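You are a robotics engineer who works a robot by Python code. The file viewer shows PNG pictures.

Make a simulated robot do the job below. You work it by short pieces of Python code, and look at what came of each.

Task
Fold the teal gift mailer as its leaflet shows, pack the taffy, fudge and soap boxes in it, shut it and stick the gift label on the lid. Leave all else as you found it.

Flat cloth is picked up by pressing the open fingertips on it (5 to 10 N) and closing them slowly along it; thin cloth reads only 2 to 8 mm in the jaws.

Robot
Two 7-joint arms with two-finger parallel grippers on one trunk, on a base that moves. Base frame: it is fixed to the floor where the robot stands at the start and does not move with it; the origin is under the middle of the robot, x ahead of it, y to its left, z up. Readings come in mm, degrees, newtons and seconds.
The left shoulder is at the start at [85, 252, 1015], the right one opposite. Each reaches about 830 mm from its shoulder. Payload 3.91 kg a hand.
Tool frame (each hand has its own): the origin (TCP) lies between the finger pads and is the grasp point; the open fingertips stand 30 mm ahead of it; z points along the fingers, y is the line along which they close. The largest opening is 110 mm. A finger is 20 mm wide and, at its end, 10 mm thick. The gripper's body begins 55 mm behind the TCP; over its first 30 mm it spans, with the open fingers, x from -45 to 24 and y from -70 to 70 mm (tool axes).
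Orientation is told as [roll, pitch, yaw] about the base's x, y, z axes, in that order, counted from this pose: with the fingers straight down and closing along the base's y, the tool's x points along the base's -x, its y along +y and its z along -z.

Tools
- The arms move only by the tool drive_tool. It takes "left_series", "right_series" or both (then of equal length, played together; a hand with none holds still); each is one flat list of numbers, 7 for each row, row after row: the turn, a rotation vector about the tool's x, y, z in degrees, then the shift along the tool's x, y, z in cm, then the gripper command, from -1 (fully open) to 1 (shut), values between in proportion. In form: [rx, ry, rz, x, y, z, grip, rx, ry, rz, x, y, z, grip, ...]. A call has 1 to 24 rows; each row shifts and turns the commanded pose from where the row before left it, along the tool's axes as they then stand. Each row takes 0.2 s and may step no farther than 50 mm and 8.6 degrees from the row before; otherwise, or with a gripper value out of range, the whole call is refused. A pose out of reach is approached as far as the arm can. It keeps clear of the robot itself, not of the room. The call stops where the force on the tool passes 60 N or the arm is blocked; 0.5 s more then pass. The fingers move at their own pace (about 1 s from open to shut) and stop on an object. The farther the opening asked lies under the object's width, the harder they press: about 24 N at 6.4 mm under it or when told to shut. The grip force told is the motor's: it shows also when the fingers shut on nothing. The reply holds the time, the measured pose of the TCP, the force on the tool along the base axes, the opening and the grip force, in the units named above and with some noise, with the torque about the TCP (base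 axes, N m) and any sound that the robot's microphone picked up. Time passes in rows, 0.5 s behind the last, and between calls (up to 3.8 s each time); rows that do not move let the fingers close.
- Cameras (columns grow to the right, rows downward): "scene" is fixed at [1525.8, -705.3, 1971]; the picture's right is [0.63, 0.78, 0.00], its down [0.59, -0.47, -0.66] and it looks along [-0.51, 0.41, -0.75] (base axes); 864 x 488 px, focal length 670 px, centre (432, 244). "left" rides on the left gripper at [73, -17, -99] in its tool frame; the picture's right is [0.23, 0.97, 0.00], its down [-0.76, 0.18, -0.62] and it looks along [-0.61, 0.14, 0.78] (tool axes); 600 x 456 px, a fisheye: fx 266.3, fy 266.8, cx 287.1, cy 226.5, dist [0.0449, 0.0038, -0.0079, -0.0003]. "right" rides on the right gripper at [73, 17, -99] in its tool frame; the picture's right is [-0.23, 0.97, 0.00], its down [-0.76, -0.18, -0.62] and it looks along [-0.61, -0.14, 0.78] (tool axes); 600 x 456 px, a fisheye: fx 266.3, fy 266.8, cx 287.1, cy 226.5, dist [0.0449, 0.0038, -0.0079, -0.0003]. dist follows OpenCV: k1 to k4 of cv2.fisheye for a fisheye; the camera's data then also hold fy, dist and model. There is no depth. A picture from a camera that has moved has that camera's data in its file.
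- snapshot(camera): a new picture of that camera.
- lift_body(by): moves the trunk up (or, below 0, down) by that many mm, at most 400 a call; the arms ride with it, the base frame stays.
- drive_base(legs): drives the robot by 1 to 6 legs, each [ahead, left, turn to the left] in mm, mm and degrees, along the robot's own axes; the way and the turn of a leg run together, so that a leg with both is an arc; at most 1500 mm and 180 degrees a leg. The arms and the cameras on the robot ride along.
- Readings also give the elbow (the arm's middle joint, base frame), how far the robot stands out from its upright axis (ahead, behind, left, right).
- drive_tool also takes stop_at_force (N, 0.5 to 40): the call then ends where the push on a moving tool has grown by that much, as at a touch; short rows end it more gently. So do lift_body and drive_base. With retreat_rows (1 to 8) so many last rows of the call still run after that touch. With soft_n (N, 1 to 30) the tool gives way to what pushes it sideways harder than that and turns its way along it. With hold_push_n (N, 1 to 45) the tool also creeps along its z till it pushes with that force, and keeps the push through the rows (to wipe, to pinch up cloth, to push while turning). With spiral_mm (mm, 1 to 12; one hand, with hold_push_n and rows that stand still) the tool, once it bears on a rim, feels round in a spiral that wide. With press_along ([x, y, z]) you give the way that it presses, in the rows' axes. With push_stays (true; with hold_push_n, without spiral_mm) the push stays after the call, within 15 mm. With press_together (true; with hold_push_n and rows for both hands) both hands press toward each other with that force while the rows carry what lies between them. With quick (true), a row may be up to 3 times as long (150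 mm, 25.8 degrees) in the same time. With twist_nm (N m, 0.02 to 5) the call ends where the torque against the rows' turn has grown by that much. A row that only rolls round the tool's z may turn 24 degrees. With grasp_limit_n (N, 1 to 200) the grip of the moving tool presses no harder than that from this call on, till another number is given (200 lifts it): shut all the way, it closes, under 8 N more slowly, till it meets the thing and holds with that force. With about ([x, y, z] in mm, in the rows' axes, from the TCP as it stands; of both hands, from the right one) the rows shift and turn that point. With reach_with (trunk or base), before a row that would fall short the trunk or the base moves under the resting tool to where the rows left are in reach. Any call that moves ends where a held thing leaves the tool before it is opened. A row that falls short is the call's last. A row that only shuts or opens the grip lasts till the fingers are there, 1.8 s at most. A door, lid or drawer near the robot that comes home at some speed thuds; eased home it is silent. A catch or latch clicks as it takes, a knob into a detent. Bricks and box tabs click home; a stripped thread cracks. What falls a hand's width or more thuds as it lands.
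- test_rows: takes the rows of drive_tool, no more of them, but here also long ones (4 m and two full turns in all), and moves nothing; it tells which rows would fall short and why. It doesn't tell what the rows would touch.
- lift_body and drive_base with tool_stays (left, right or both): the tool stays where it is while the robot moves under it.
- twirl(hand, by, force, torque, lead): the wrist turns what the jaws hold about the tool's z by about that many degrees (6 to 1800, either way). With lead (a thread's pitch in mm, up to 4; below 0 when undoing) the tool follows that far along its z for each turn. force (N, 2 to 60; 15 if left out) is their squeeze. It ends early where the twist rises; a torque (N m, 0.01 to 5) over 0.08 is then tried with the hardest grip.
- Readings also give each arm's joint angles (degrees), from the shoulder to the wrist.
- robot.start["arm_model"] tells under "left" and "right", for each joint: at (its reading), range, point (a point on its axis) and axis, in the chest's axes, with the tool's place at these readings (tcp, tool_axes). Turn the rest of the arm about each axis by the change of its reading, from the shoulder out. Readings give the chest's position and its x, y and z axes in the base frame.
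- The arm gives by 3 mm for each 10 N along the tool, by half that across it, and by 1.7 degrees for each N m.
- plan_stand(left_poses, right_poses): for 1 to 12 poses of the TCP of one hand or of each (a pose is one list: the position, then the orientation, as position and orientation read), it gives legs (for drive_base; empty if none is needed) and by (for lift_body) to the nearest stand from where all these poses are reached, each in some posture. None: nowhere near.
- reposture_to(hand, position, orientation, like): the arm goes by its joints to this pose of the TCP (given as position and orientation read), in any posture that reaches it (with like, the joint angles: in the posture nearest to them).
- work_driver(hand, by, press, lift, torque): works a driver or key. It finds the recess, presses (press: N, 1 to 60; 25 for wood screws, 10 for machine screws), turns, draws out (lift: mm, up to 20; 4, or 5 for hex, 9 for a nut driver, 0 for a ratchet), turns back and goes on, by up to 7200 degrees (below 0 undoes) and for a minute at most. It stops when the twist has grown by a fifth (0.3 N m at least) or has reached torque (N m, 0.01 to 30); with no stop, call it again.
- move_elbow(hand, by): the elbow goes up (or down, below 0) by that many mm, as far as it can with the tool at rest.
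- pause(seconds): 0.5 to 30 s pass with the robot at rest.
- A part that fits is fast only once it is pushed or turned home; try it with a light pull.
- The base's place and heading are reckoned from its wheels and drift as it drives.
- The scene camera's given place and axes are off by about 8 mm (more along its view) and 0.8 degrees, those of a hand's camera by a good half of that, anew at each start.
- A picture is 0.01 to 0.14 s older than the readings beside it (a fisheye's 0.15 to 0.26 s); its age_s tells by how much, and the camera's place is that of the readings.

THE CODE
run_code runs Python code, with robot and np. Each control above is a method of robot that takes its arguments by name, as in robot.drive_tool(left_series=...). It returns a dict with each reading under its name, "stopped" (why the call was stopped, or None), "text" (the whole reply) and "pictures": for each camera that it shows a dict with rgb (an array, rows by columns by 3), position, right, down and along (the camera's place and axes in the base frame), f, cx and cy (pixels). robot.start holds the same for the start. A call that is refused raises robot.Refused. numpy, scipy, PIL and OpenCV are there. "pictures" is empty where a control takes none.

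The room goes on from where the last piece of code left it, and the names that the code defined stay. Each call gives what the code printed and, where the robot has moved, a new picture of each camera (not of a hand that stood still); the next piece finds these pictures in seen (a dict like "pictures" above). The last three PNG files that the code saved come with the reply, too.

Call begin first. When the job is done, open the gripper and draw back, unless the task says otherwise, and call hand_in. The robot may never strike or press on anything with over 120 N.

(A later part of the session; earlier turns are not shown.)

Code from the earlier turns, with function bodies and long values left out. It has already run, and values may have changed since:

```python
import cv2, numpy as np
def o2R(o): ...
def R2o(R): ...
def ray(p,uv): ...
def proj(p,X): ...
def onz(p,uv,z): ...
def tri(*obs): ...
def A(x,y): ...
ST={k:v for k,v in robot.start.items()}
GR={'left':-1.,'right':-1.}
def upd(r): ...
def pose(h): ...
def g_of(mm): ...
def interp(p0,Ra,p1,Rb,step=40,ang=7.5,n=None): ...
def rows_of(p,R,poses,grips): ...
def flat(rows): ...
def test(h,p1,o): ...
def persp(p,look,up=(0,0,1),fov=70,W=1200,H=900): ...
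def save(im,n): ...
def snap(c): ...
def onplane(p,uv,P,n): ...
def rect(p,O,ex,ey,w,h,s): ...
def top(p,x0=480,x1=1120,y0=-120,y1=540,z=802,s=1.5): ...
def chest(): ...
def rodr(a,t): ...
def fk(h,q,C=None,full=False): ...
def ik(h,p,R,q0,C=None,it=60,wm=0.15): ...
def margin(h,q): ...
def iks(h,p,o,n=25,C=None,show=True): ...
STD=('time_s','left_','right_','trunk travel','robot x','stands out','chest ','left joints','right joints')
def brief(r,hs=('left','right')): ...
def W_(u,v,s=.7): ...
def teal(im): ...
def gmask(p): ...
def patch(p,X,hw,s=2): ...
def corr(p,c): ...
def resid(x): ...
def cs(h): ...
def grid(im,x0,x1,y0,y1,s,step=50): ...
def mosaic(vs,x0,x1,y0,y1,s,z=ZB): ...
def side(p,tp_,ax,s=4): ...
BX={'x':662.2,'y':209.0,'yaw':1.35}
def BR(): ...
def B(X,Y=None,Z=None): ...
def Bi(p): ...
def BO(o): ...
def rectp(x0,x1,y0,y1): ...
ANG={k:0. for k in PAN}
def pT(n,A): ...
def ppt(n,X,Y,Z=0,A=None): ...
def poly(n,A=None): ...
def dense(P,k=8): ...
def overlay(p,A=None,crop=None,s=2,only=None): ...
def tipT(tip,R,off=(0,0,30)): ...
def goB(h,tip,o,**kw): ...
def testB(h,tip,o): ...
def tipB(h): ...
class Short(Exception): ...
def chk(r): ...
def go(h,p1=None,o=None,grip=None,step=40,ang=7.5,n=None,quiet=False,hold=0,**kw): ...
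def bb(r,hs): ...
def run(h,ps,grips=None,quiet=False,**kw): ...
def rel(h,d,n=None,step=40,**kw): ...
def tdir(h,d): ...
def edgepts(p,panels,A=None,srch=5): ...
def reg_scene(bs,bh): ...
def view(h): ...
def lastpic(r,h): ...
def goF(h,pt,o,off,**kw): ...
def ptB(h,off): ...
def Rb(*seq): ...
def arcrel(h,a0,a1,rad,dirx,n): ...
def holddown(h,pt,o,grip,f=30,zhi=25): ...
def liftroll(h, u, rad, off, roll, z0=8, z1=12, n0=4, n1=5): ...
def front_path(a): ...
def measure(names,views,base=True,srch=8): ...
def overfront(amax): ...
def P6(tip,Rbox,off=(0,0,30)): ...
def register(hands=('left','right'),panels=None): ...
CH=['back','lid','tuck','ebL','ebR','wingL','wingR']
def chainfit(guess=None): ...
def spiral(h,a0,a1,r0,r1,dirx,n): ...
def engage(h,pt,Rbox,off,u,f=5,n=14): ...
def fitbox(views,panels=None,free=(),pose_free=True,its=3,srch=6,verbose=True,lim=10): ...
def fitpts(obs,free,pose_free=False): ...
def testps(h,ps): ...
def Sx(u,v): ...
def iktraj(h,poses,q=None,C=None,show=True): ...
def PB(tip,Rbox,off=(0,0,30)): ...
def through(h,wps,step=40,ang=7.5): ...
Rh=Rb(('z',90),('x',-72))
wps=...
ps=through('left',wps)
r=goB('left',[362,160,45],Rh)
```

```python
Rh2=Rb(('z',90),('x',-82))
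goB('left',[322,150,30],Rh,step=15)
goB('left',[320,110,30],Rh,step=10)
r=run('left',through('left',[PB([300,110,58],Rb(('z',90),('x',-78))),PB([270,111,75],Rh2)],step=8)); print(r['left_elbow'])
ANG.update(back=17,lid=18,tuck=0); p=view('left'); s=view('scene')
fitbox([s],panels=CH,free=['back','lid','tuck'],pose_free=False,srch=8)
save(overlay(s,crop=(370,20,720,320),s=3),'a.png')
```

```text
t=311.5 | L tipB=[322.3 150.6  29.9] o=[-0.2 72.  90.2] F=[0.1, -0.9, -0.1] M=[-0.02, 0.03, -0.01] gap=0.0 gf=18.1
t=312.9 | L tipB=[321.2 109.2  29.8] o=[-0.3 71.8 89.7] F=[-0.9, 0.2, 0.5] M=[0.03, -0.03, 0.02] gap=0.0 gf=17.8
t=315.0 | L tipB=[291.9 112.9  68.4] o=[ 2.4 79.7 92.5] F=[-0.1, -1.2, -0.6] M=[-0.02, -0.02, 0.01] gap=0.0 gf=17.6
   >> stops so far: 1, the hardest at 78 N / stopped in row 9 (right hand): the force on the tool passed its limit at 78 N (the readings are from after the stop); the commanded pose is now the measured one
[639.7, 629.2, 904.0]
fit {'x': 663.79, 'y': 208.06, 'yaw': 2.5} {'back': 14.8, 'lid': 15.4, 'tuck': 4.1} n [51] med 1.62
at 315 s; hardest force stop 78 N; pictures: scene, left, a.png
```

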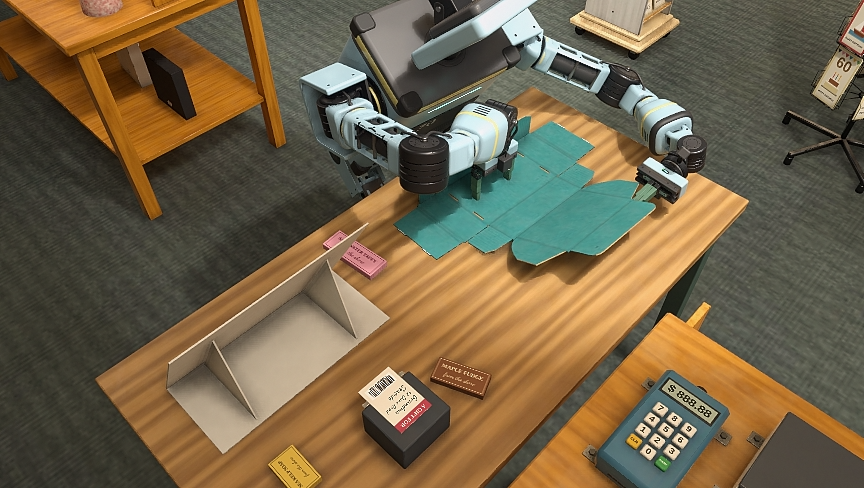

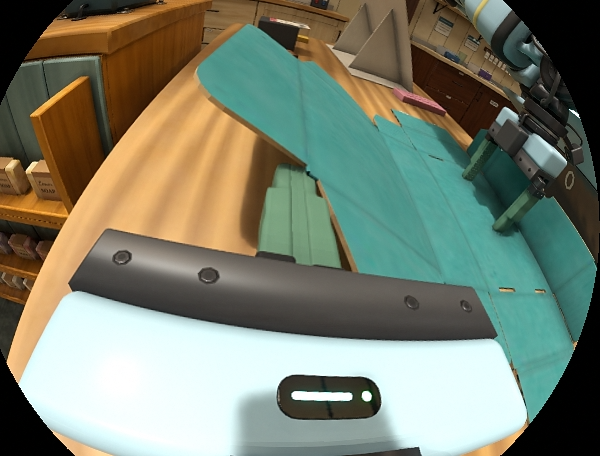

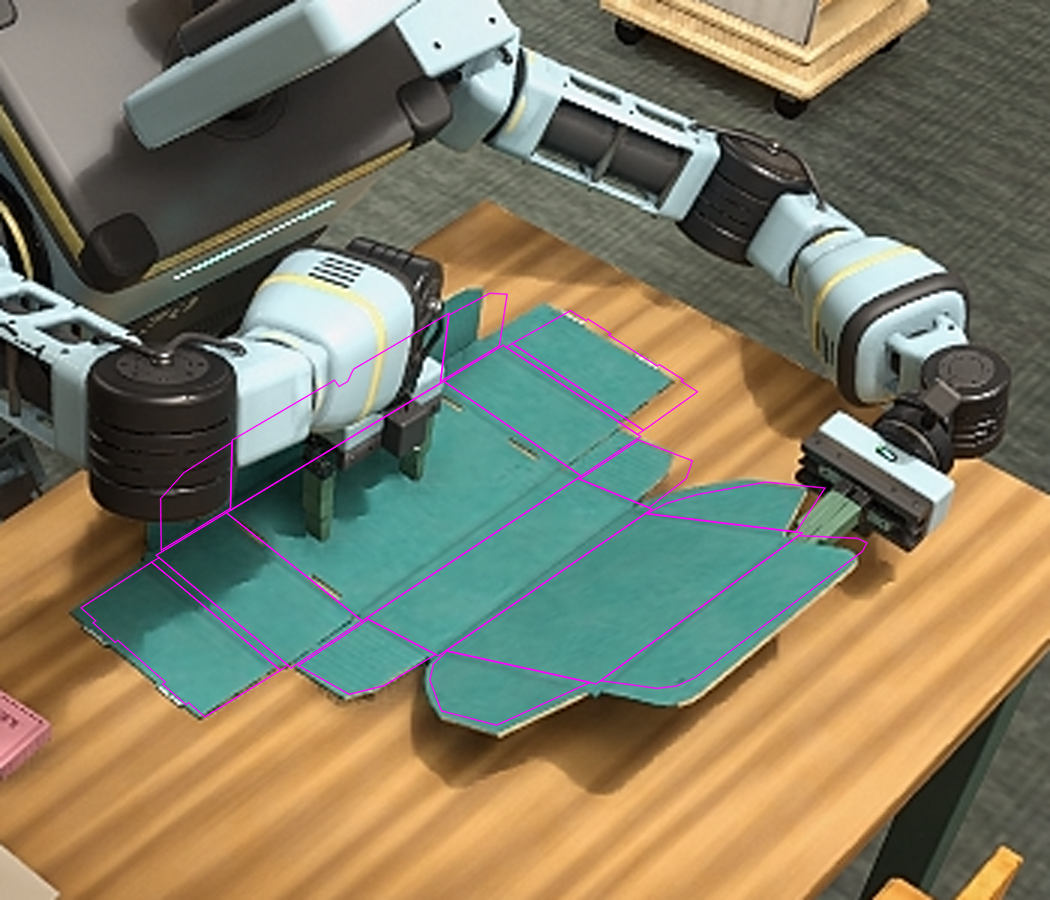

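```python
print(r['text'])
r2=upd(robot.pause(seconds=1)); bb(r2,('left','right'))
s=view('scene'); fitbox([s],panels=['base','sideL','sideR','spL','spR','inL','inR'],srch=10,lim=20,its=5)
fitbox([s],panels=CH,free=['back','lid','tuck'],pose_free=False,srch=8)
save(overlay(s,crop=(370,20,720,320),s=3),'a.png')
```

```text
time_s: 315.0
left_position: [949.2, 363.1, 873.8]
left_orientation: [2.4, 79.7, 95.0]
left_contact_force: [-0.1, -1.2, -0.6]
left_moment: [-0.02, -0.02, 0.01]
left_finger_gap: 0.0
left_grip_force: 17.6
left_joint angles: [93.1, 45.7, -56.2, 72.6, 144.4, -68.5, 97.6]
left_elbow: [639.7, 629.2, 904.0]
right_position: [653.1, 172.7, 833.0]
right_orientation: [-0.1, 0.1, 3.2]
right_contact_force: [-0.3, 1.1, 0.2]
right_moment: [0.01, 0.02, -0.01]
right_finger_gap: 100.2
right_grip_force: 0.2
right_joint angles: [139.4, 7.5, -101.2, 123.4, 97.7, -74.3, 110.3]
right_elbow: [744.0, -111.1, 1100.1]
left joints allow a turn about the tool's z of: [280.0, -80.0]
trunk travel left (down, up): [-282.0, 232.0]
robot x, y, heading: [335.0, 154.6, -0.2]
stands out: [667.0, 318.0, 549.0, 338.0]
chest position: [404.5, 155.5, 1033.1]
chest axes: [[0.8237, 0.0014, -0.567], [-0.0017, 1.0, 0.0001], [0.567, 0.0009, 0.8237]]
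stops so far: 1, the hardest at 78 N
stopped in row 9 (right hand): the force on the tool passed its limit at 78 N (the readings are from after the stop); the commanded pose is now the measured one
t=316.0 | L tipB=[292.1 112.9  68.4] o=[ 1.9 79.8 92.1] F=[-0.1, -1.3, -0.3] M=[0.0, 0.0, 0.0] gap=0.0 gf=17.8 | R tipB=[-12.2 -34.8   3.1] o=[0.  0.  0.7] F=[-0.1, 0.0, 0.0] M=[0.04, 0.0, 0.02] gap=100.2 gf=0.1
   >> stops so far: 1, the hardest at 78 N
fit {'x': 651.49, 'y': 200.66, 'yaw': 4.77} {} n [63] med 0.14
fit {'x': 651.49, 'y': 200.66, 'yaw': 4.77} {'back': 9.5, 'lid': 18.1, 'tuck': 18.5} n [57] med 0.37
at 316 s; pictures: scene, a.png
```

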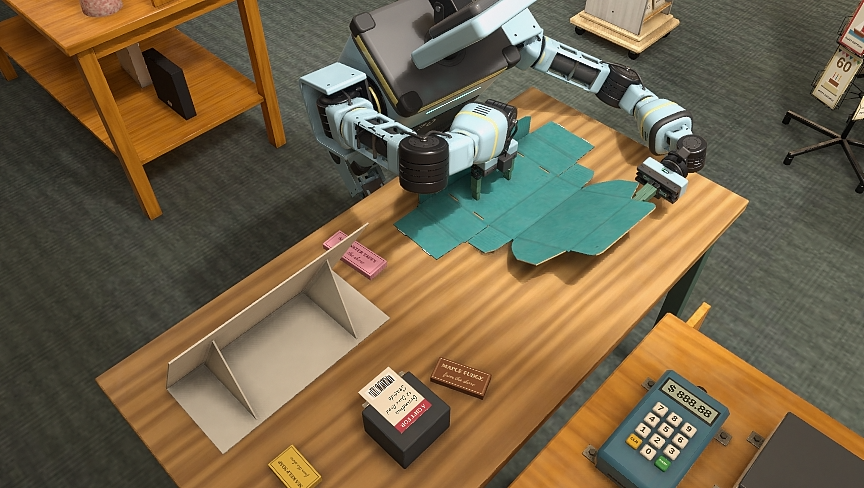

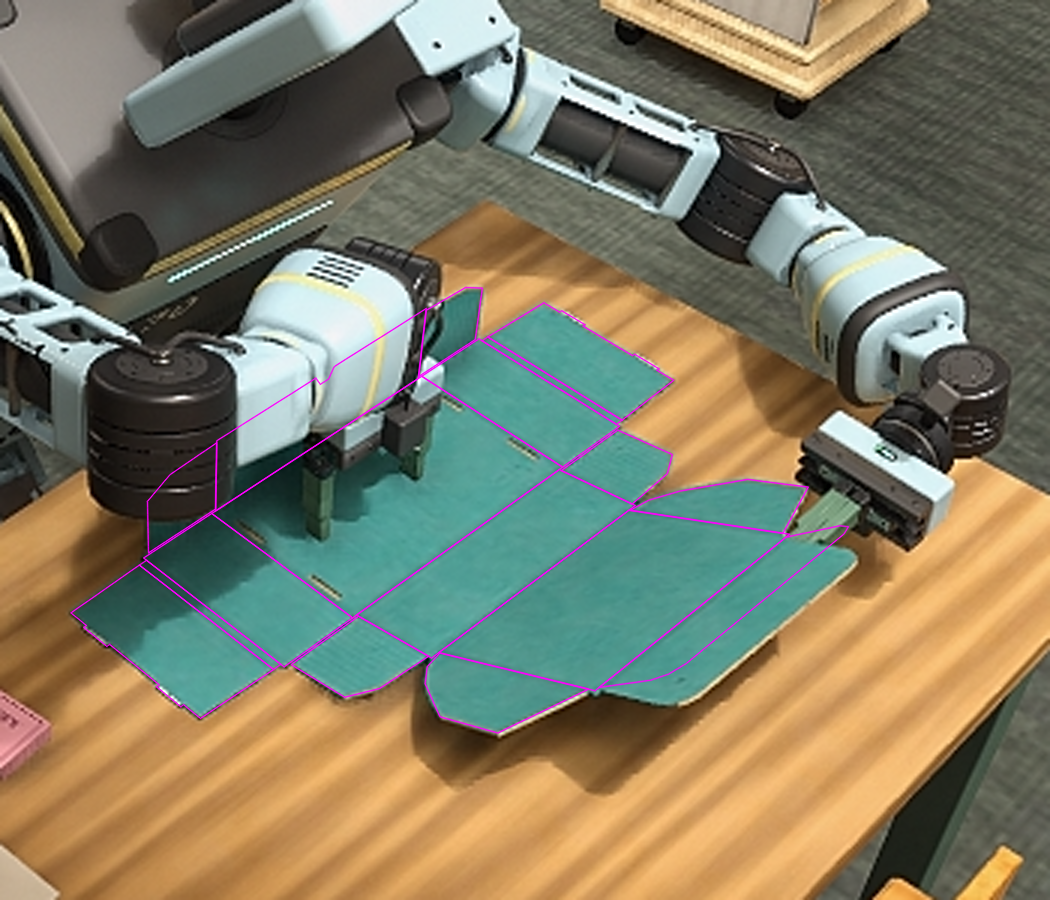

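```python
ANG['tuck']=0
print(tipB('left'))
rel('right',[0,0,25],step=6)
rel('right',[15,-10,15],step=10)
c=tipB('left')
goB('left',[c[0]+12,c[1]+2,34],Rb(('z',90),('x',-70)),step=5,ang=1.5)
r=goB('left',[c[0]+18,170,45],Rb(('z',90),('x',-68)),step=10); print(r['left_elbow'],r['chest position'])
r=goB('left',[c[0]-20,200,200],Rb(('z',90),('x',-68)),step=20); print(r['left_elbow'],r['chest position'],r['left_joint angles'])
r=goB('right',[25,-70,120],[0,0,0],step=15)
```

```text
[309.2 107.6  68.4]
t=317.4 | R tipB=[ -0.7 -28.9  28.4] o=[ 0.   0.  -1.6] F=[-0.6, -0.4, 0.2] M=[-0.02, -0.01, 0.0] gap=100.2 gf=0.0
   >> stops so far: 1, the hardest at 78 N
t=318.5 | R tipB=[ 13.9 -38.   42.9] o=[ 0.   0.1 -1.6] F=[-0.5, 0.1, -0.1] M=[0.0, 0.04, 0.02] gap=100.2 gf=0.0
   >> stops so far: 1, the hardest at 78 N
t=320.9 | L tipB=[320.1 108.2  36. ] o=[ 0.3 69.8 90.2] F=[0.3, -0.3, 0.7] M=[-0.01, -0.01, -0.01] gap=0.0 gf=18.0
   >> stops so far: 1, the hardest at 78 N
t=322.8 | L tipB=[327.1 171.3  45.3] o=[-0. 68. 90.] F=[-0.3, 0.9, -1.0] M=[-0.01, 0.03, 0.01] gap=0.0 gf=17.4
   >> stops so far: 1, the hardest at 78 N
[639.2, 640.8, 930.8] [404.6, 155.6, 1032.7]
t=325.1 | L tipB=[288.5 199.3 199.6] o=[ 0.  67.9 90. ] F=[-0.1, -0.1, -0.1] M=[-0.02, 0.01, 0.03] gap=0.0 gf=17.5
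   >> stops so far: 1, the hardest at 78 N
[613.2, 676.8, 987.2] [404.7, 153.9, 1032.5] [110.6, 58.1, -56.7, 77.8, 139.8, -79.6, 115.5]
t=326.7 | R tipB=[ 25.6 -69.7 121.2] o=[ 0.3  0.  -0.3] F=[-0.6, -0.2, 0.7] M=[0.0, 0.0, 0.0] gap=100.2 gf=0.2
   >> stops so far: 1, the hardest at 78 N
at 327 s; pictures: scene, right, left
```

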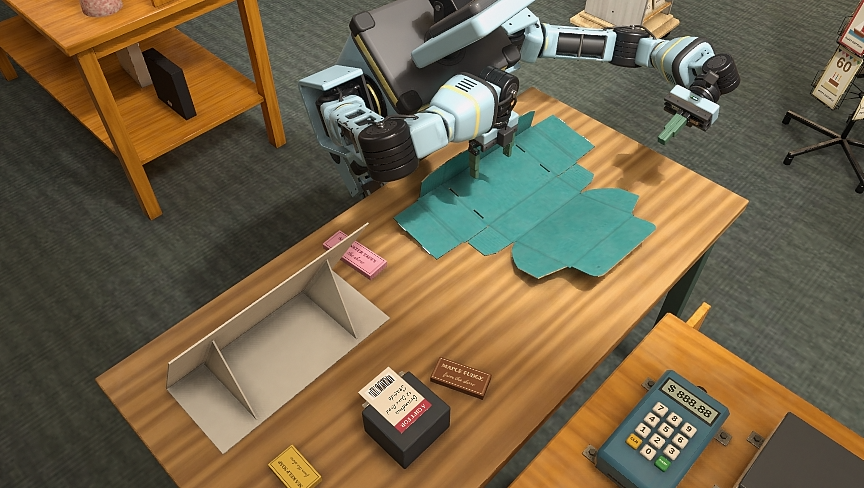

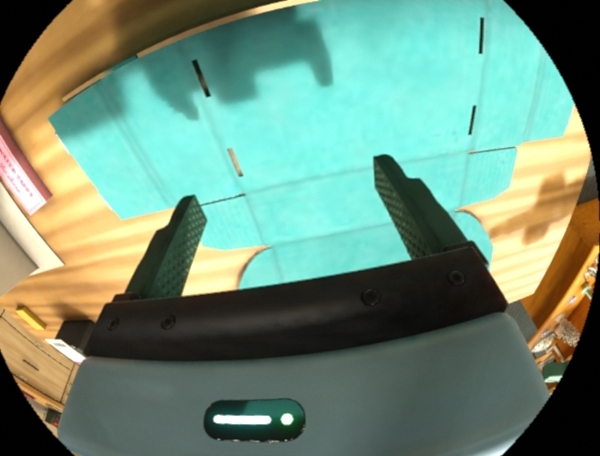

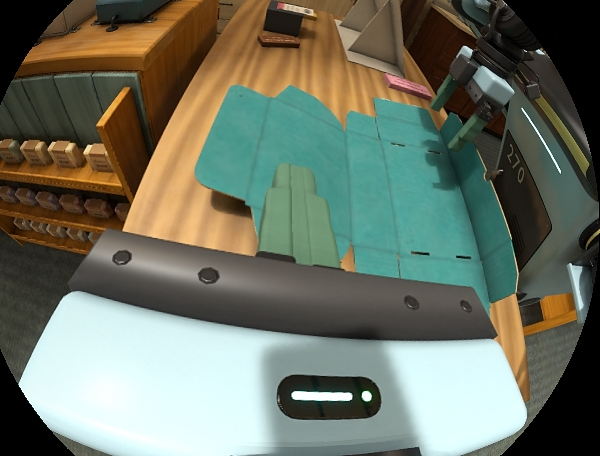

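```python
STD=STD+('stops so far',)
def flip(h,qmid=None):
    q=np.array(ST[h+'_joint angles']) if qmid is None else np.array(qmid,float)
    qa=q.copy(); qa[5]=np.sign(q[5])*30; pa,Ra=fk(h,qa)
    qb=qa.copy(); qb[5]=-qa[5]; qb[4]=qa[4]-180*np.sign(qa[4]); qb[6]=qa[6]-180*np.sign(qa[6])
    print('via',pa,qa,qb, 'lowest',min(fk(h,qa+(qb-qa)*t)[0][2] for t in np.linspace(0,1,11)))
    r=upd(robot.reposture_to(hand=h,position=pa.tolist(),orientation=R2o(Ra).tolist(),like=qa.tolist()))
    r=upd(robot.reposture_to(hand=h,position=pa.tolist(),orientation=R2o(Ra).tolist(),like=qb.tolist())); print(r[h+'_joint angles'],r[h+'_position'])
r=upd(robot.drive_base(legs=[[-70,10,0]])); print(r['robot x, y, heading'])
flip('left',[118,58,-60,92,140,-40,110])
```

```text
[267.0, 163.7, 0.0]
via [ 907.4  405.2 1159.4] [118.  58. -60.  92. 140. -30. 110.] [118.  58. -60.  92. -40.  30. -70.] lowest 1157.6383734146193
[119.1, 58.5, -61.0, 92.5, -39.4, 29.5, -70.2] [905.7, 404.3, 1159.8]
at 335 s; pictures: scene, right, left
```

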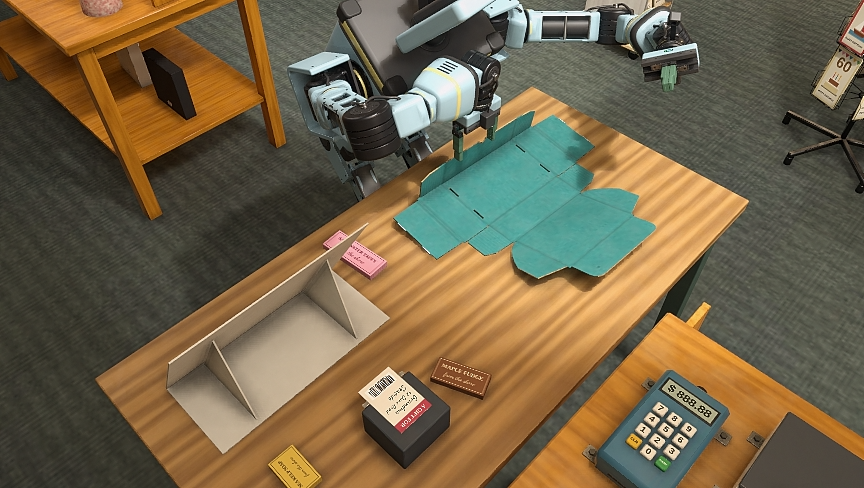

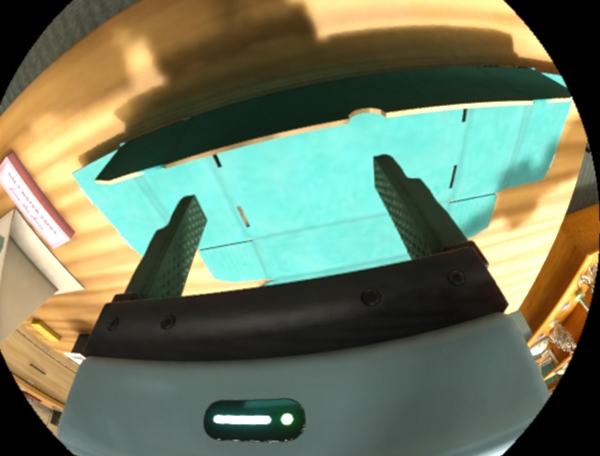

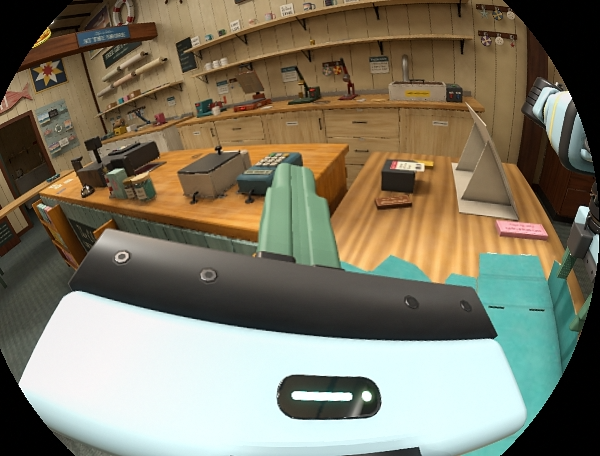

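```python
goB('right',[-30,0,125],[0,0,0],step=25)
goB('right',[-40,5,35],[0,0,0],step=15)
goB('right',[-42,5,9],[0,0,0],step=4)
rel('right',[0,0,-10],step=1.5,stop_at_force=4)
r=rel('right',[0,0,0],n=8,hold_push_n=18,push_stays=True,press_along=tdir('right',[0,0,-1])); print(r['right_elbow'],r['right_joint angles'])
Rh=Rb(('z',90),('x',-70))
r=goB('left',[200,230,200],Rh,step=20,ang=4); print(r['left_elbow'],r['left_joint angles']); bb(r,('right',))
FL=['base','sideL','sideR','spL','spR','inL','inR']
bs,bh=register(panels=FL)
```

```text
t=336.2 | R tipB=[-30.7  -1.2 126.5] o=[ 0.1  0.1 -0.2] F=[-1.1, -0.4, 0.2] M=[0.0, -0.01, 0.03] gap=100.2 gf=0.2
t=338.0 | R tipB=[-38.    7.3  32.7] o=[0.1 0.  0.3] F=[0.3, -0.5, 0.1] M=[0.01, -0.02, 0.03] gap=100.2 gf=0.2
t=339.6 | R tipB=[-42.3   4.6  10.8] o=[-0.1 -0.1 -0.1] F=[-0.2, -0.7, -0.7] M=[-0.02, 0.01, -0.02] gap=100.2 gf=0.0
t=341.6 | R tipB=[-42.5   4.6   4. ] o=[ 0.  -0.2 -0.1] F=[0.2, 0.9, 0.3] M=[0.06, -0.02, -0.03] gap=100.2 gf=0.1
   >> stopped in row 7 (right hand): touch
t=343.6 | R tipB=[-42.6   4.7   3.8] o=[ 0.  -0.3 -0.2] F=[-1.5, -2.7, 16.7] M=[-0.07, 0.09, 0.03] gap=100.1 gf=0.0
[679.0, -88.4, 1097.5] [137.5, 5.6, -101.2, 117.0, 97.3, -75.4, 104.6]
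t=346.9 | L tipB=[201.4 231.4 199. ] o=[ 0.1 70.3 90.2] F=[-0.5, 0.5, 0.1] M=[0.03, 0.0, 0.0] gap=0.0 gf=17.8
[519.8, 706.1, 1002.7] [113.5, 64.2, -66.1, 81.5, -31.4, 76.1, -70.1]
t=346.9 | R tipB=[-42.6   4.7   3.8] o=[ 0.  -0.3 -0.2] F=[0.4, -3.6, 17.3] M=[-0.02, 0.08, -0.01] gap=100.1 gf=0.1
fit {'x': 651.24, 'y': 200.47, 'yaw': 4.72} {} n [67] med 0.33
fit {'x': 647.69, 'y': 191.61, 'yaw': 5.87} {} n [42] med 0.46
fit {'x': 657.97, 'y': 197.51, 'yaw': 4.66} {} n [17] med 0.15
fit {'x': 655.58, 'y': 195.18, 'yaw': 4.16} {} n [35, 17] med 0.31
at 347 s; pictures: scene, right, left
```

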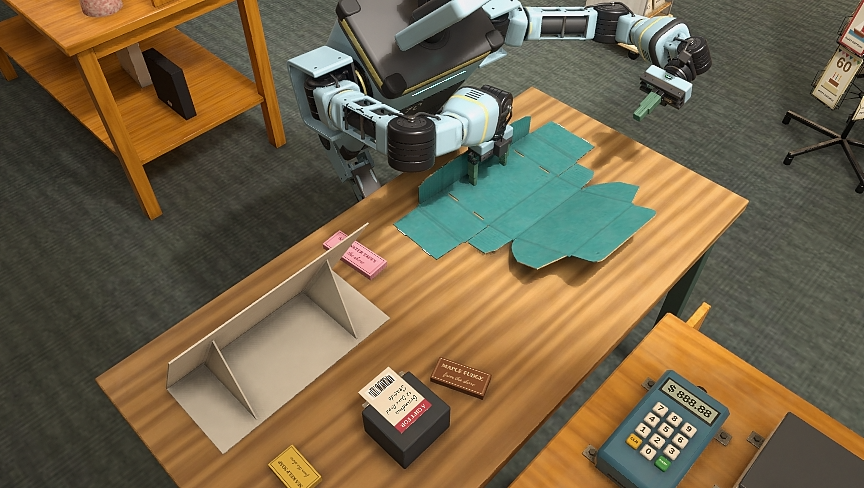

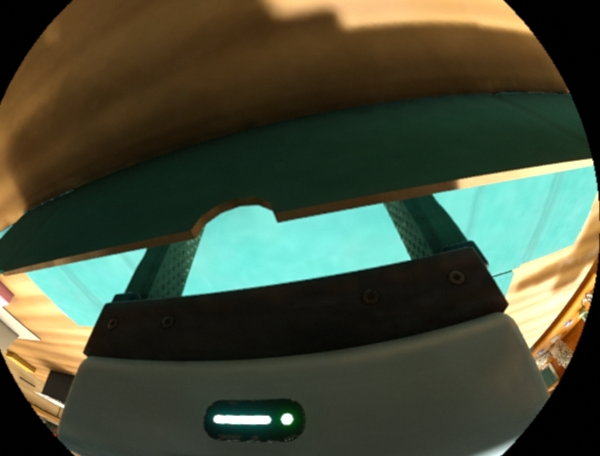

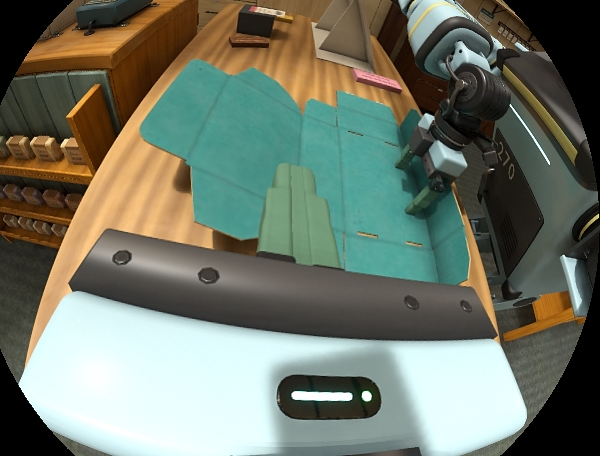

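```python
BX.update(bs)
def slots(p,rad=9):
    T=teal(p['rgb']); G=gmask(p); out=[]
    for X,Y in[(43,123.2),(-43,123.2),(43,-123.2),(-43,-123.2)]:
        P=B(X,Y,1.5); s=2; hw=30
        q=dict(p); q['rgb']=G*255
        ex_,ey_=BR()@[0,-1.,0],BR()@[-1.,0,0]; O=P-ex_*14-ey_*hw
        if rect(q,O,ex_,ey_,28,2*hw,s).min()<128: continue
        a=teal(rect(p,O,ex_,ey_,28,2*hw,s)); w=np.clip(np.median(a)-a-.03,0,1)
        if w.sum()<5 or (w>0).mean()>.3: continue
        v,u=np.indices(w.shape); c=O+ex_*(w*u).sum()/w.sum()/s+ey_*(w*v).sum()/w.sum()/s
        out.append(((X,Y),Bi(c)[:2]))
    return out
p=view('left'); s=view('scene')
print(slots(p)); print(slots(s))
ANG.update(back=8,lid=15,tuck=0); fitbox([s],panels=CH,free=['back','lid','tuck'],pose_free=False,srch=8)
save(overlay(p),'a.png'); save(overlay(s,crop=(370,20,720,320),s=3),'b.png')
```

```text
[]
[((43, 123.2), array([ 46. , 121.4])), ((-43, 123.2), array([-40.9, 121.2])), ((43, -123.2), array([  43.6, -123.3])), ((-43, -123.2), array([ -41.4, -123.7]))]
fit {'x': 651.24, 'y': 200.47, 'yaw': 4.72} {'back': 8.7, 'lid': 14.2, 'tuck': -0.2} n [97] med 0.14
at 347 s; pictures: a.png, b.png
```

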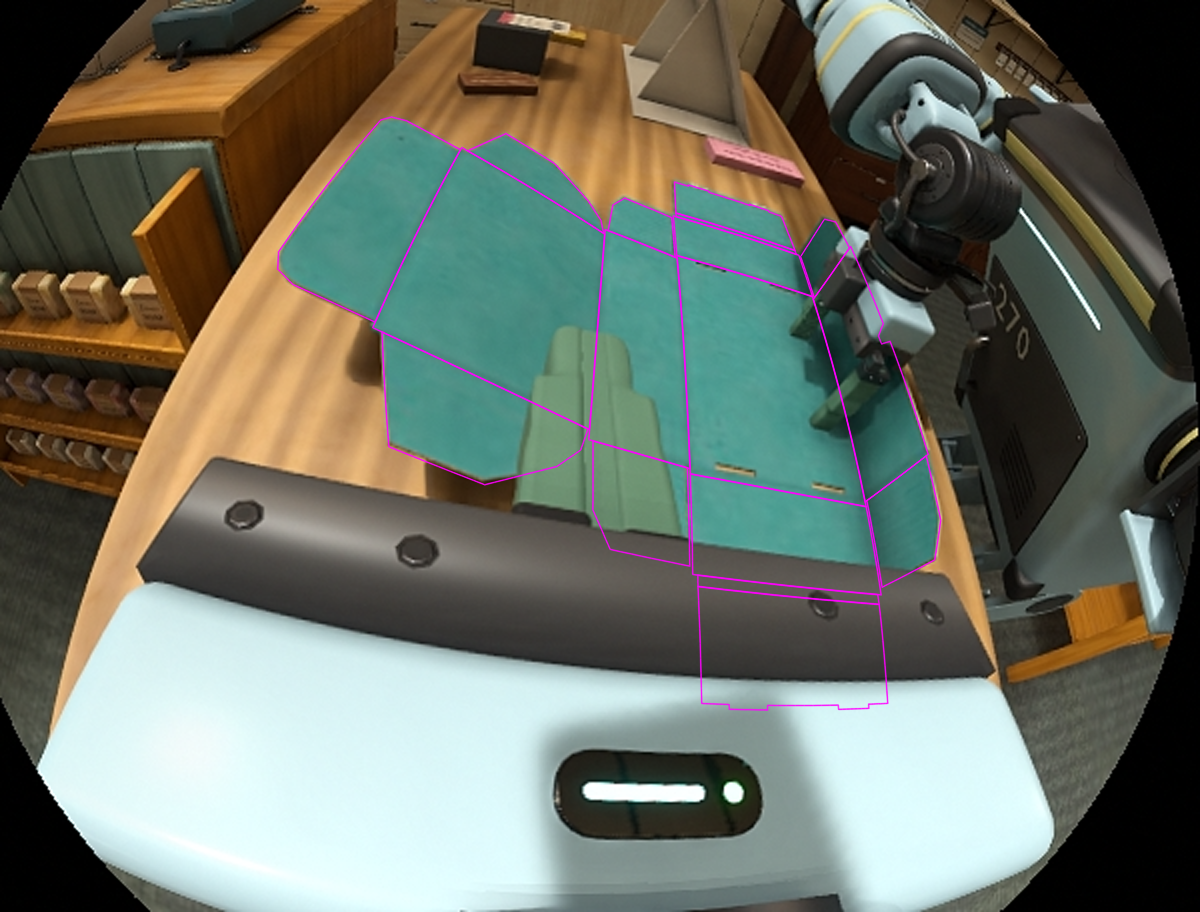

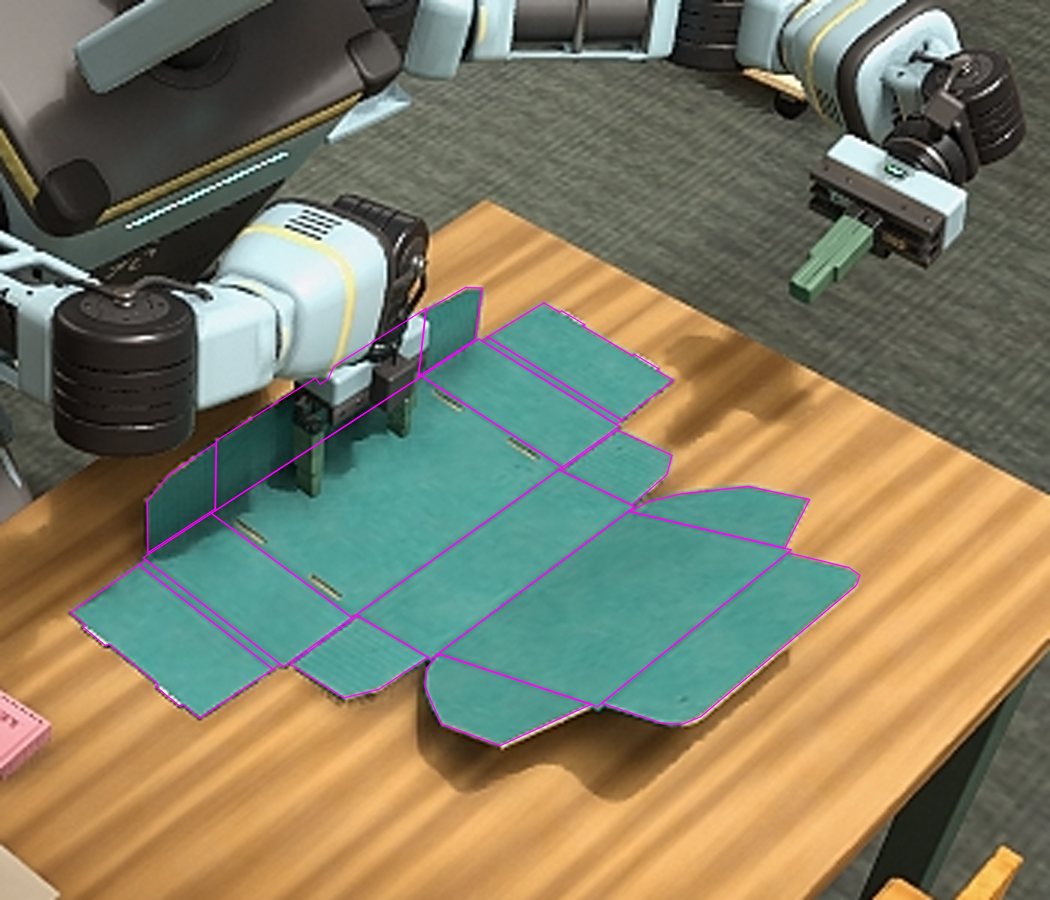

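```python
def RH(tilt,yaw=0): return Rb(('z',90),('x',-tilt),('z',yaw))
def both(r): bb(r,('left','right')); print('   chest',r['chest position'],'elbows',r['left_elbow'],r['right_elbow'])
ps=through('left',[PB([300,235,70],RH(70)),PB([300,180,32],RH(70))],step=15,ang=3)
print(testps('left',ps))
r=run('left',ps,quiet=True); both(r)
r=goB('left',[300,113,30],RH(72),step=8,quiet=True); both(r)
r=run('left',through('left',[PB([270,113,55],RH(76)),PB([230,113,62],RH(78,-10))],step=5,ang=1.5),quiet=True); both(r)
print(r['left_joint angles'])
```

```text
every row is in reach
t=351.0 | L tipB=[299.8 180.9  32.3] o=[ 0. 70. 90.] F=[-0.5, -0.2, -0.2] M=[0.01, 0.0, -0.01] gap=0.0 gf=17.7 | R tipB=[-42.3   4.8   3.8] o=[ 0.  -0.3 -0.1] F=[-0.4, -3.4, 16.7] M=[-0.02, 0.06, 0.0] gap=100.1 gf=0.1
   chest [334.2, 164.7, 1036.8] elbows [612.1, 609.1, 944.4] [677.8, -90.0, 1097.9]
t=353.3 | L tipB=[299.4 112.9  30.1] o=[ 0.4 71.8 90.4] F=[0.7, 0.1, -0.3] M=[0.03, -0.02, -0.02] gap=0.0 gf=17.1 | R tipB=[-42.3   4.8   3.8] o=[ 0.  -0.3 -0.1] F=[-0.3, -3.0, 17.3] M=[-0.07, 0.06, -0.03] gap=100.1 gf=0.0
   chest [334.2, 164.7, 1036.8] elbows [622.6, 588.6, 931.6] [677.8, -90.0, 1097.9]
t=356.8 | L tipB=[230.6 114.8  62.8] o=[ 0.3 77.6 80.5] F=[0.9, 0.6, -0.4] M=[0.0, 0.0, -0.03] gap=0.0 gf=17.4 | R tipB=[-42.3   4.8   3.8] o=[ 0.  -0.3 -0.1] F=[-0.6, -2.3, 16.5] M=[-0.09, 0.08, 0.01] gap=100.1 gf=0.1
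   chest [334.3, 164.7, 1036.8] elbows [595.4, 622.0, 925.9] [677.8, -90.0, 1097.9]
[99.8, 43.1, -66.6, 66.4, -30.9, 75.2, -88.4]
at 357 s; pictures: scene, left
```

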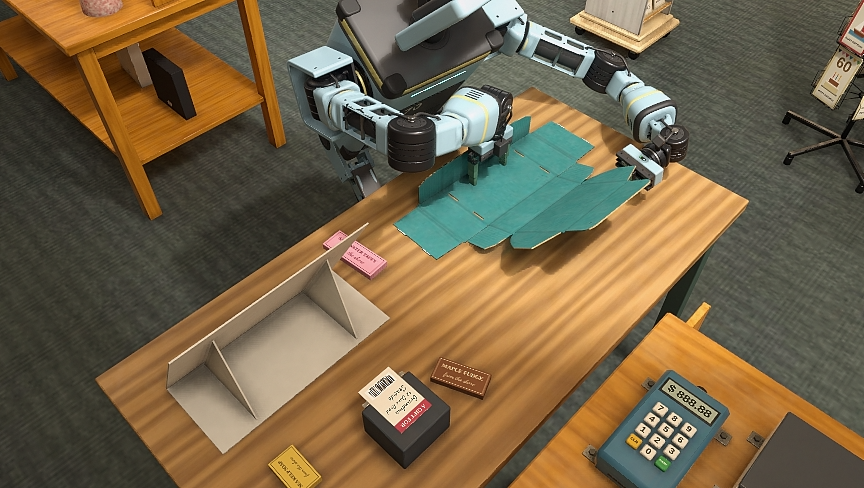

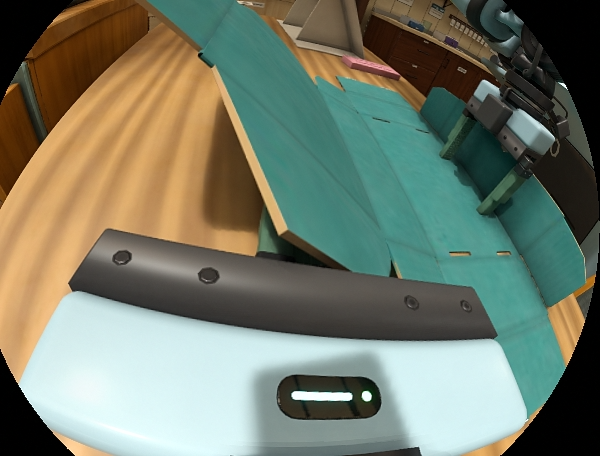

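```python
def lidpt(tb,tl,d):
    a=np.radians(tb);b=np.radians(tb+tl); return np.array([82.2+81*np.cos(a)+d*np.cos(b),1.5+81*np.sin(a)+d*np.sin(b)])
w=[PB([200,114,58],RH(78,-14))]
for tb in(32,39,46,53,60):
    c=lidpt(tb,22,25)+[11.5,-9]; w.append(PB([c[0],114,c[1]],RH(78,-18))); print(c)
r=run('left',through('left',w,step=5,ang=1.5),quiet=True); both(r)
def backpt(tb,rad):
    a=np.radians(tb); c=np.array([82.2+rad*np.cos(a)+1.3*np.sin(a),1.5+rad*np.sin(a)-1.3*np.cos(a)])
    return c+[10,np.interp(tb,[86,94],[-10,10])]
w=[PB([backpt(tb,rad)[0],114,backpt(tb,rad)[1]],RH(78,-20)) for tb,rad in[(63,85),(65,72),(72,72)]]
r=run('left',through('left',w,step=4,ang=1.5),quiet=True); both(r)
ANG.update(back=72,lid=15); p=view('left'); s=view('scene')
save(overlay(s,crop=(370,20,720,320),s=3),'b.png'); save(overlay(p,only=CH),'a.png')
```

```text
[177.1  55.6]
[168.8  65.3]
[159.3  73.9]
[148.9  81.3]
[137.7  87.4]
t=361.6 | L tipB=[139.  113.5  87.4] o=[-1.2 78.  70.9] F=[4.6, 1.0, 1.7] M=[-0.07, 0.06, 0.13] gap=0.0 gf=17.7 | R tipB=[-42.6   5.    3.8] o=[ 0.  -0.2 -0. ] F=[-1.6, -1.9, 17.5] M=[-0.06, 0.08, 0.04] gap=100.1 gf=0.0
   chest [334.2, 164.8, 1037.1] elbows [550.5, 670.8, 936.3] [677.8, -90.0, 1097.9]
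t=364.5 | L tipB=[116.3 113.9  58.6] o=[ 0.9 78.  70.8] F=[3.9, 1.0, 0.7] M=[-0.04, 0.04, 0.14] gap=0.0 gf=18.0 | R tipB=[-42.6   5.    3.8] o=[ 0.  -0.2 -0. ] F=[-0.5, -2.1, 18.5] M=[-0.1, 0.07, 0.04] gap=100.1 gf=0.1
   chest [334.8, 165.0, 1035.7] elbows [544.2, 673.6, 925.5] [677.7, -89.4, 1095.6]
at 365 s; pictures: scene, left, b.png, a.png
```

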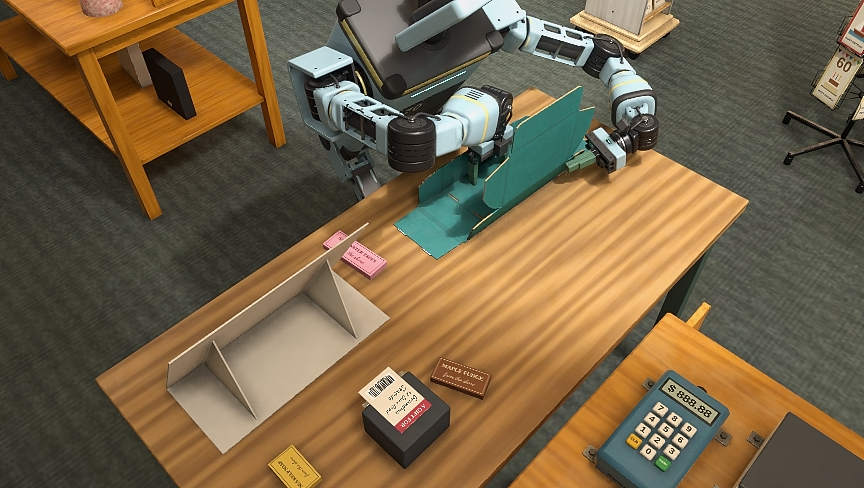

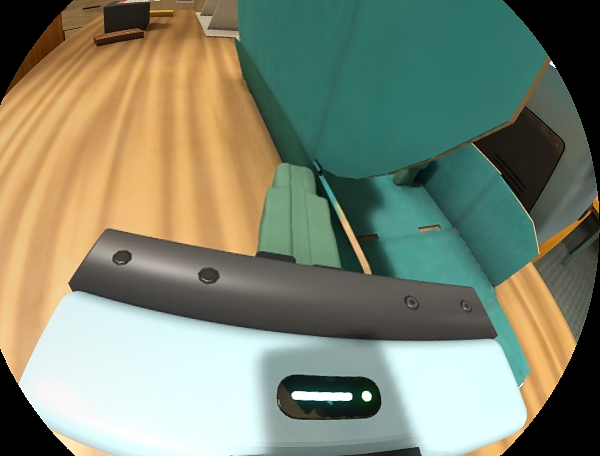

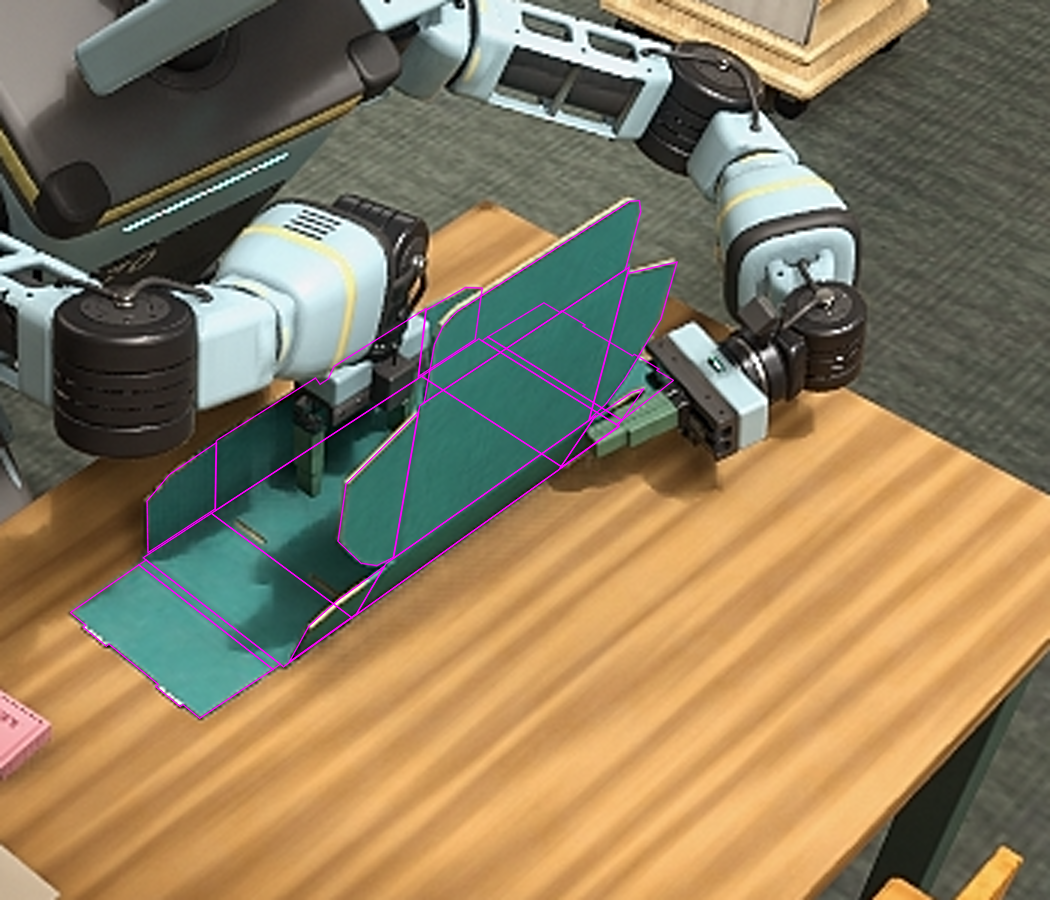

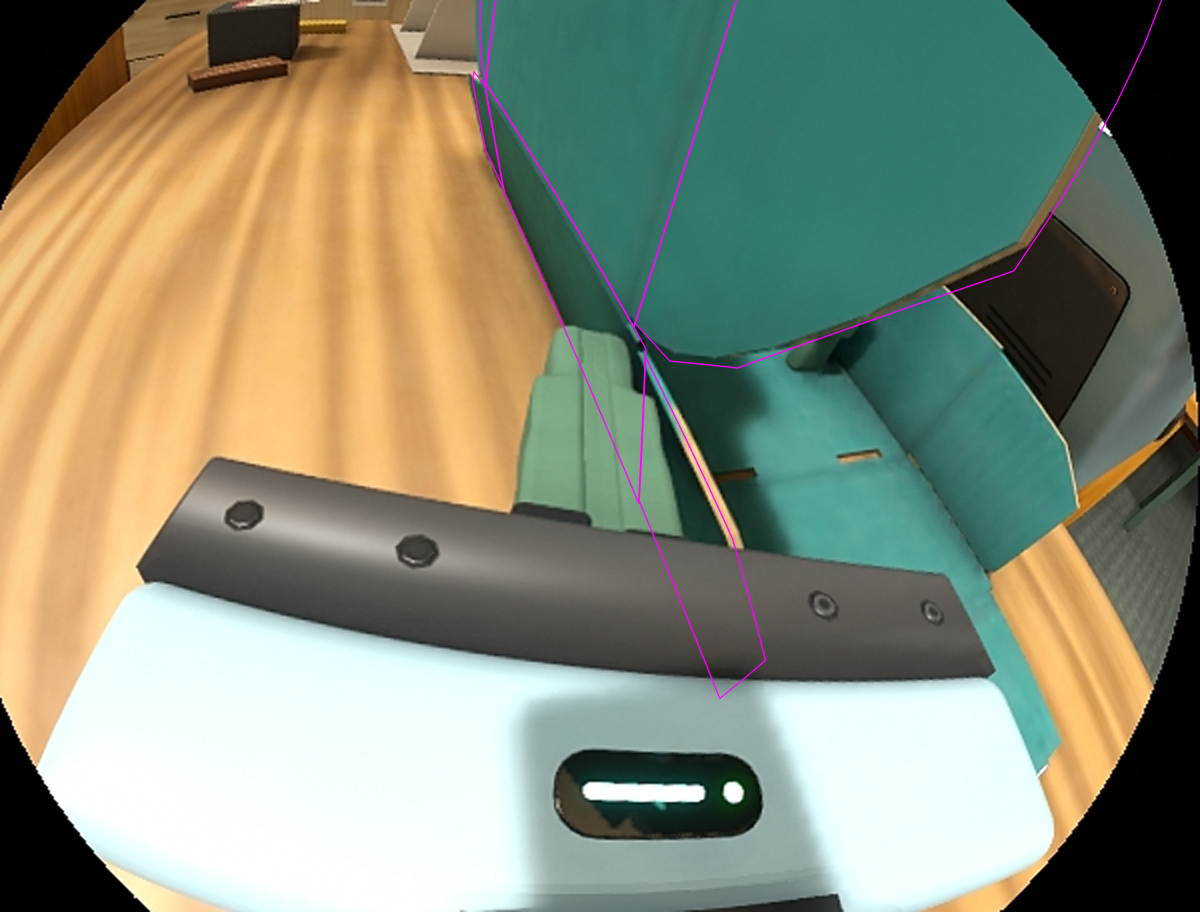

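```python
def backto(tbs,rad=68,hold=0):
    w=[PB([backpt(tb,rad)[0],114,backpt(tb,rad)[1]],RH(78,-20)) for tb in tbs]
    ps=through('left',w,step=4,ang=1.5); r=run('left',ps+ps[-1:]*hold,quiet=True); bb(r,('left','right')); return r
r=backto([78,84,90,96,102])
ANG.update(back=102,lid=0); s=view('scene')
fitbox([s],panels=['lid','tuck','wingL','wingR'],free=['lid','tuck'],pose_free=False,srch=8)
save(overlay(s,crop=(370,20,720,320),s=3),'b.png')
```

```text
t=367.8 | L tipB=[ 80.6 116.   76.6] o=[-0.2 77.7 70.2] F=[7.8, 2.8, -4.3] M=[0.18, -0.18, 0.14] gap=0.0 gf=17.7 | R tipB=[-44.2   6.4   4.6] o=[-0.  -0.3  0.9] F=[-4.5, -0.9, 17.9] M=[-0.09, -0.03, 0.43] gap=100.1 gf=0.0
fit {'x': 651.24, 'y': 200.47, 'yaw': 4.72} {'lid': -1.7, 'tuck': 3.5} n [10] med 0.56
at 368 s; pictures: scene, left, b.png
```

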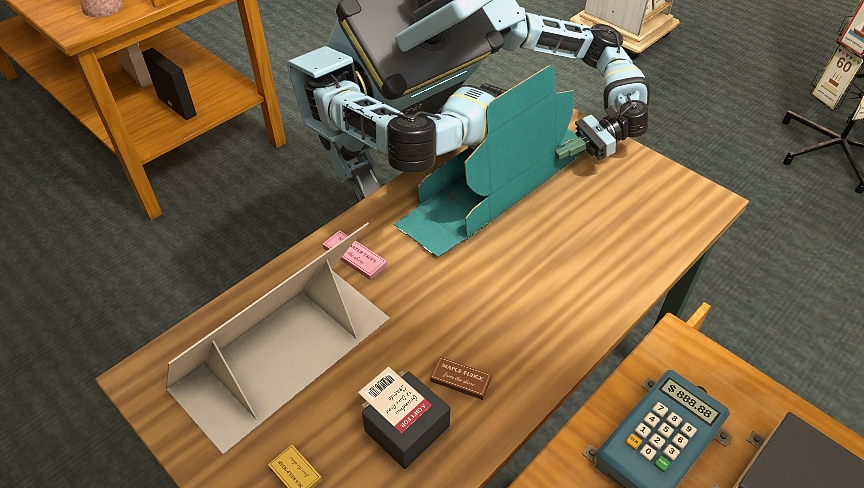

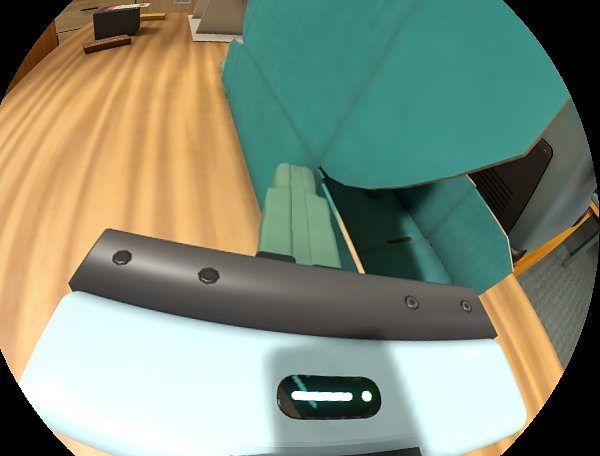

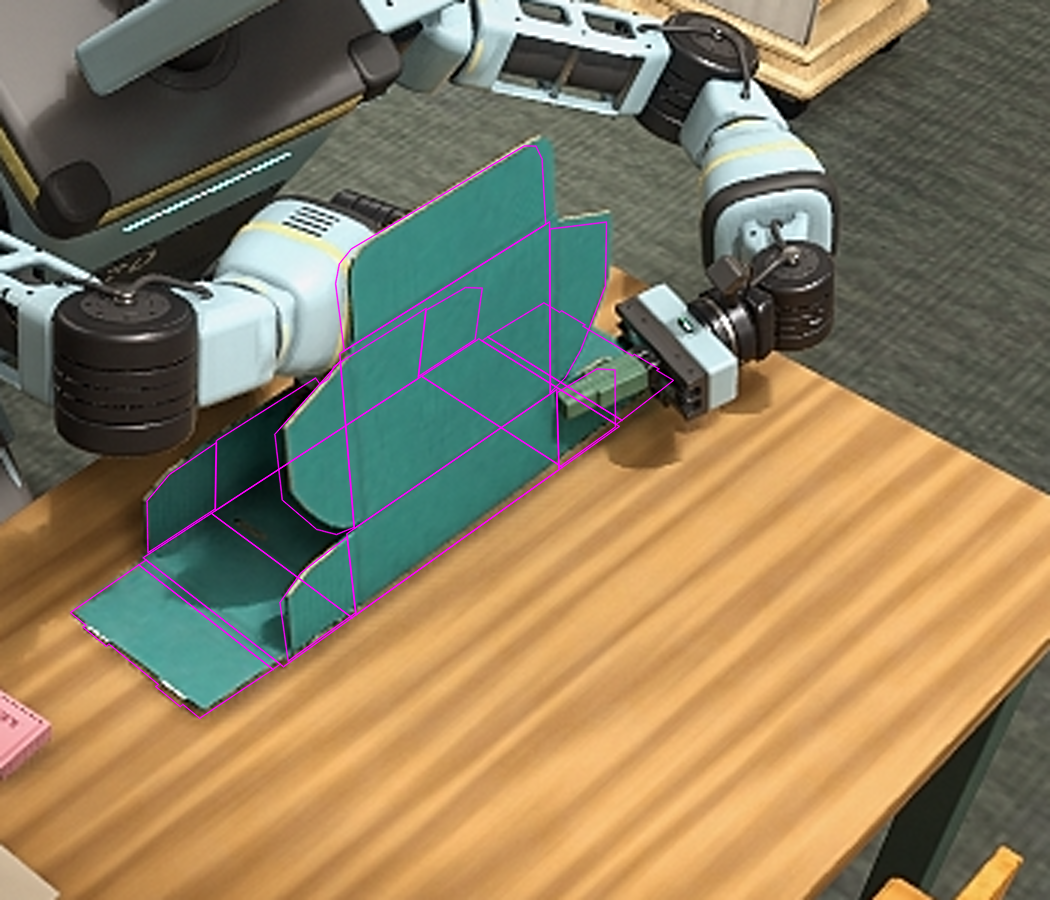

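```python
r=rel('left',[0,0,-9],step=2,quiet=True,hold=2); bb(r,('left','right'))
s=view('scene'); fitbox([s],panels=['sideR','spR','inR','efR','front'],srch=6); 
fitbox([s],panels=['back','ebR','lid','tuck','wingL','wingR'],free=['back','lid','tuck'],pose_free=False,srch=8)
save(overlay(s,crop=(370,20,720,320),s=3),'b.png')
```

```text
t=369.3 | L tipB=[ 79.3 115.2  68.7] o=[-0.7 77.8 69.4] F=[6.4, 3.8, -1.0] M=[0.08, -0.13, 0.09] gap=0.0 gf=17.6 | R tipB=[-43.9   5.4   1.7] o=[ 0.  -0.1  0.9] F=[-3.8, -0.2, 16.8] M=[-0.06, 0.14, 0.35] gap=100.1 gf=0.1
fit {'x': 649.9, 'y': 202.79, 'yaw': 5.42} {} n [43] med 0.35
fit {'x': 649.9, 'y': 202.79, 'yaw': 5.42} {'back': 99.1, 'lid': 1.6, 'tuck': 4.2} n [59] med 0.12
at 369 s; pictures: scene, left, b.png
```

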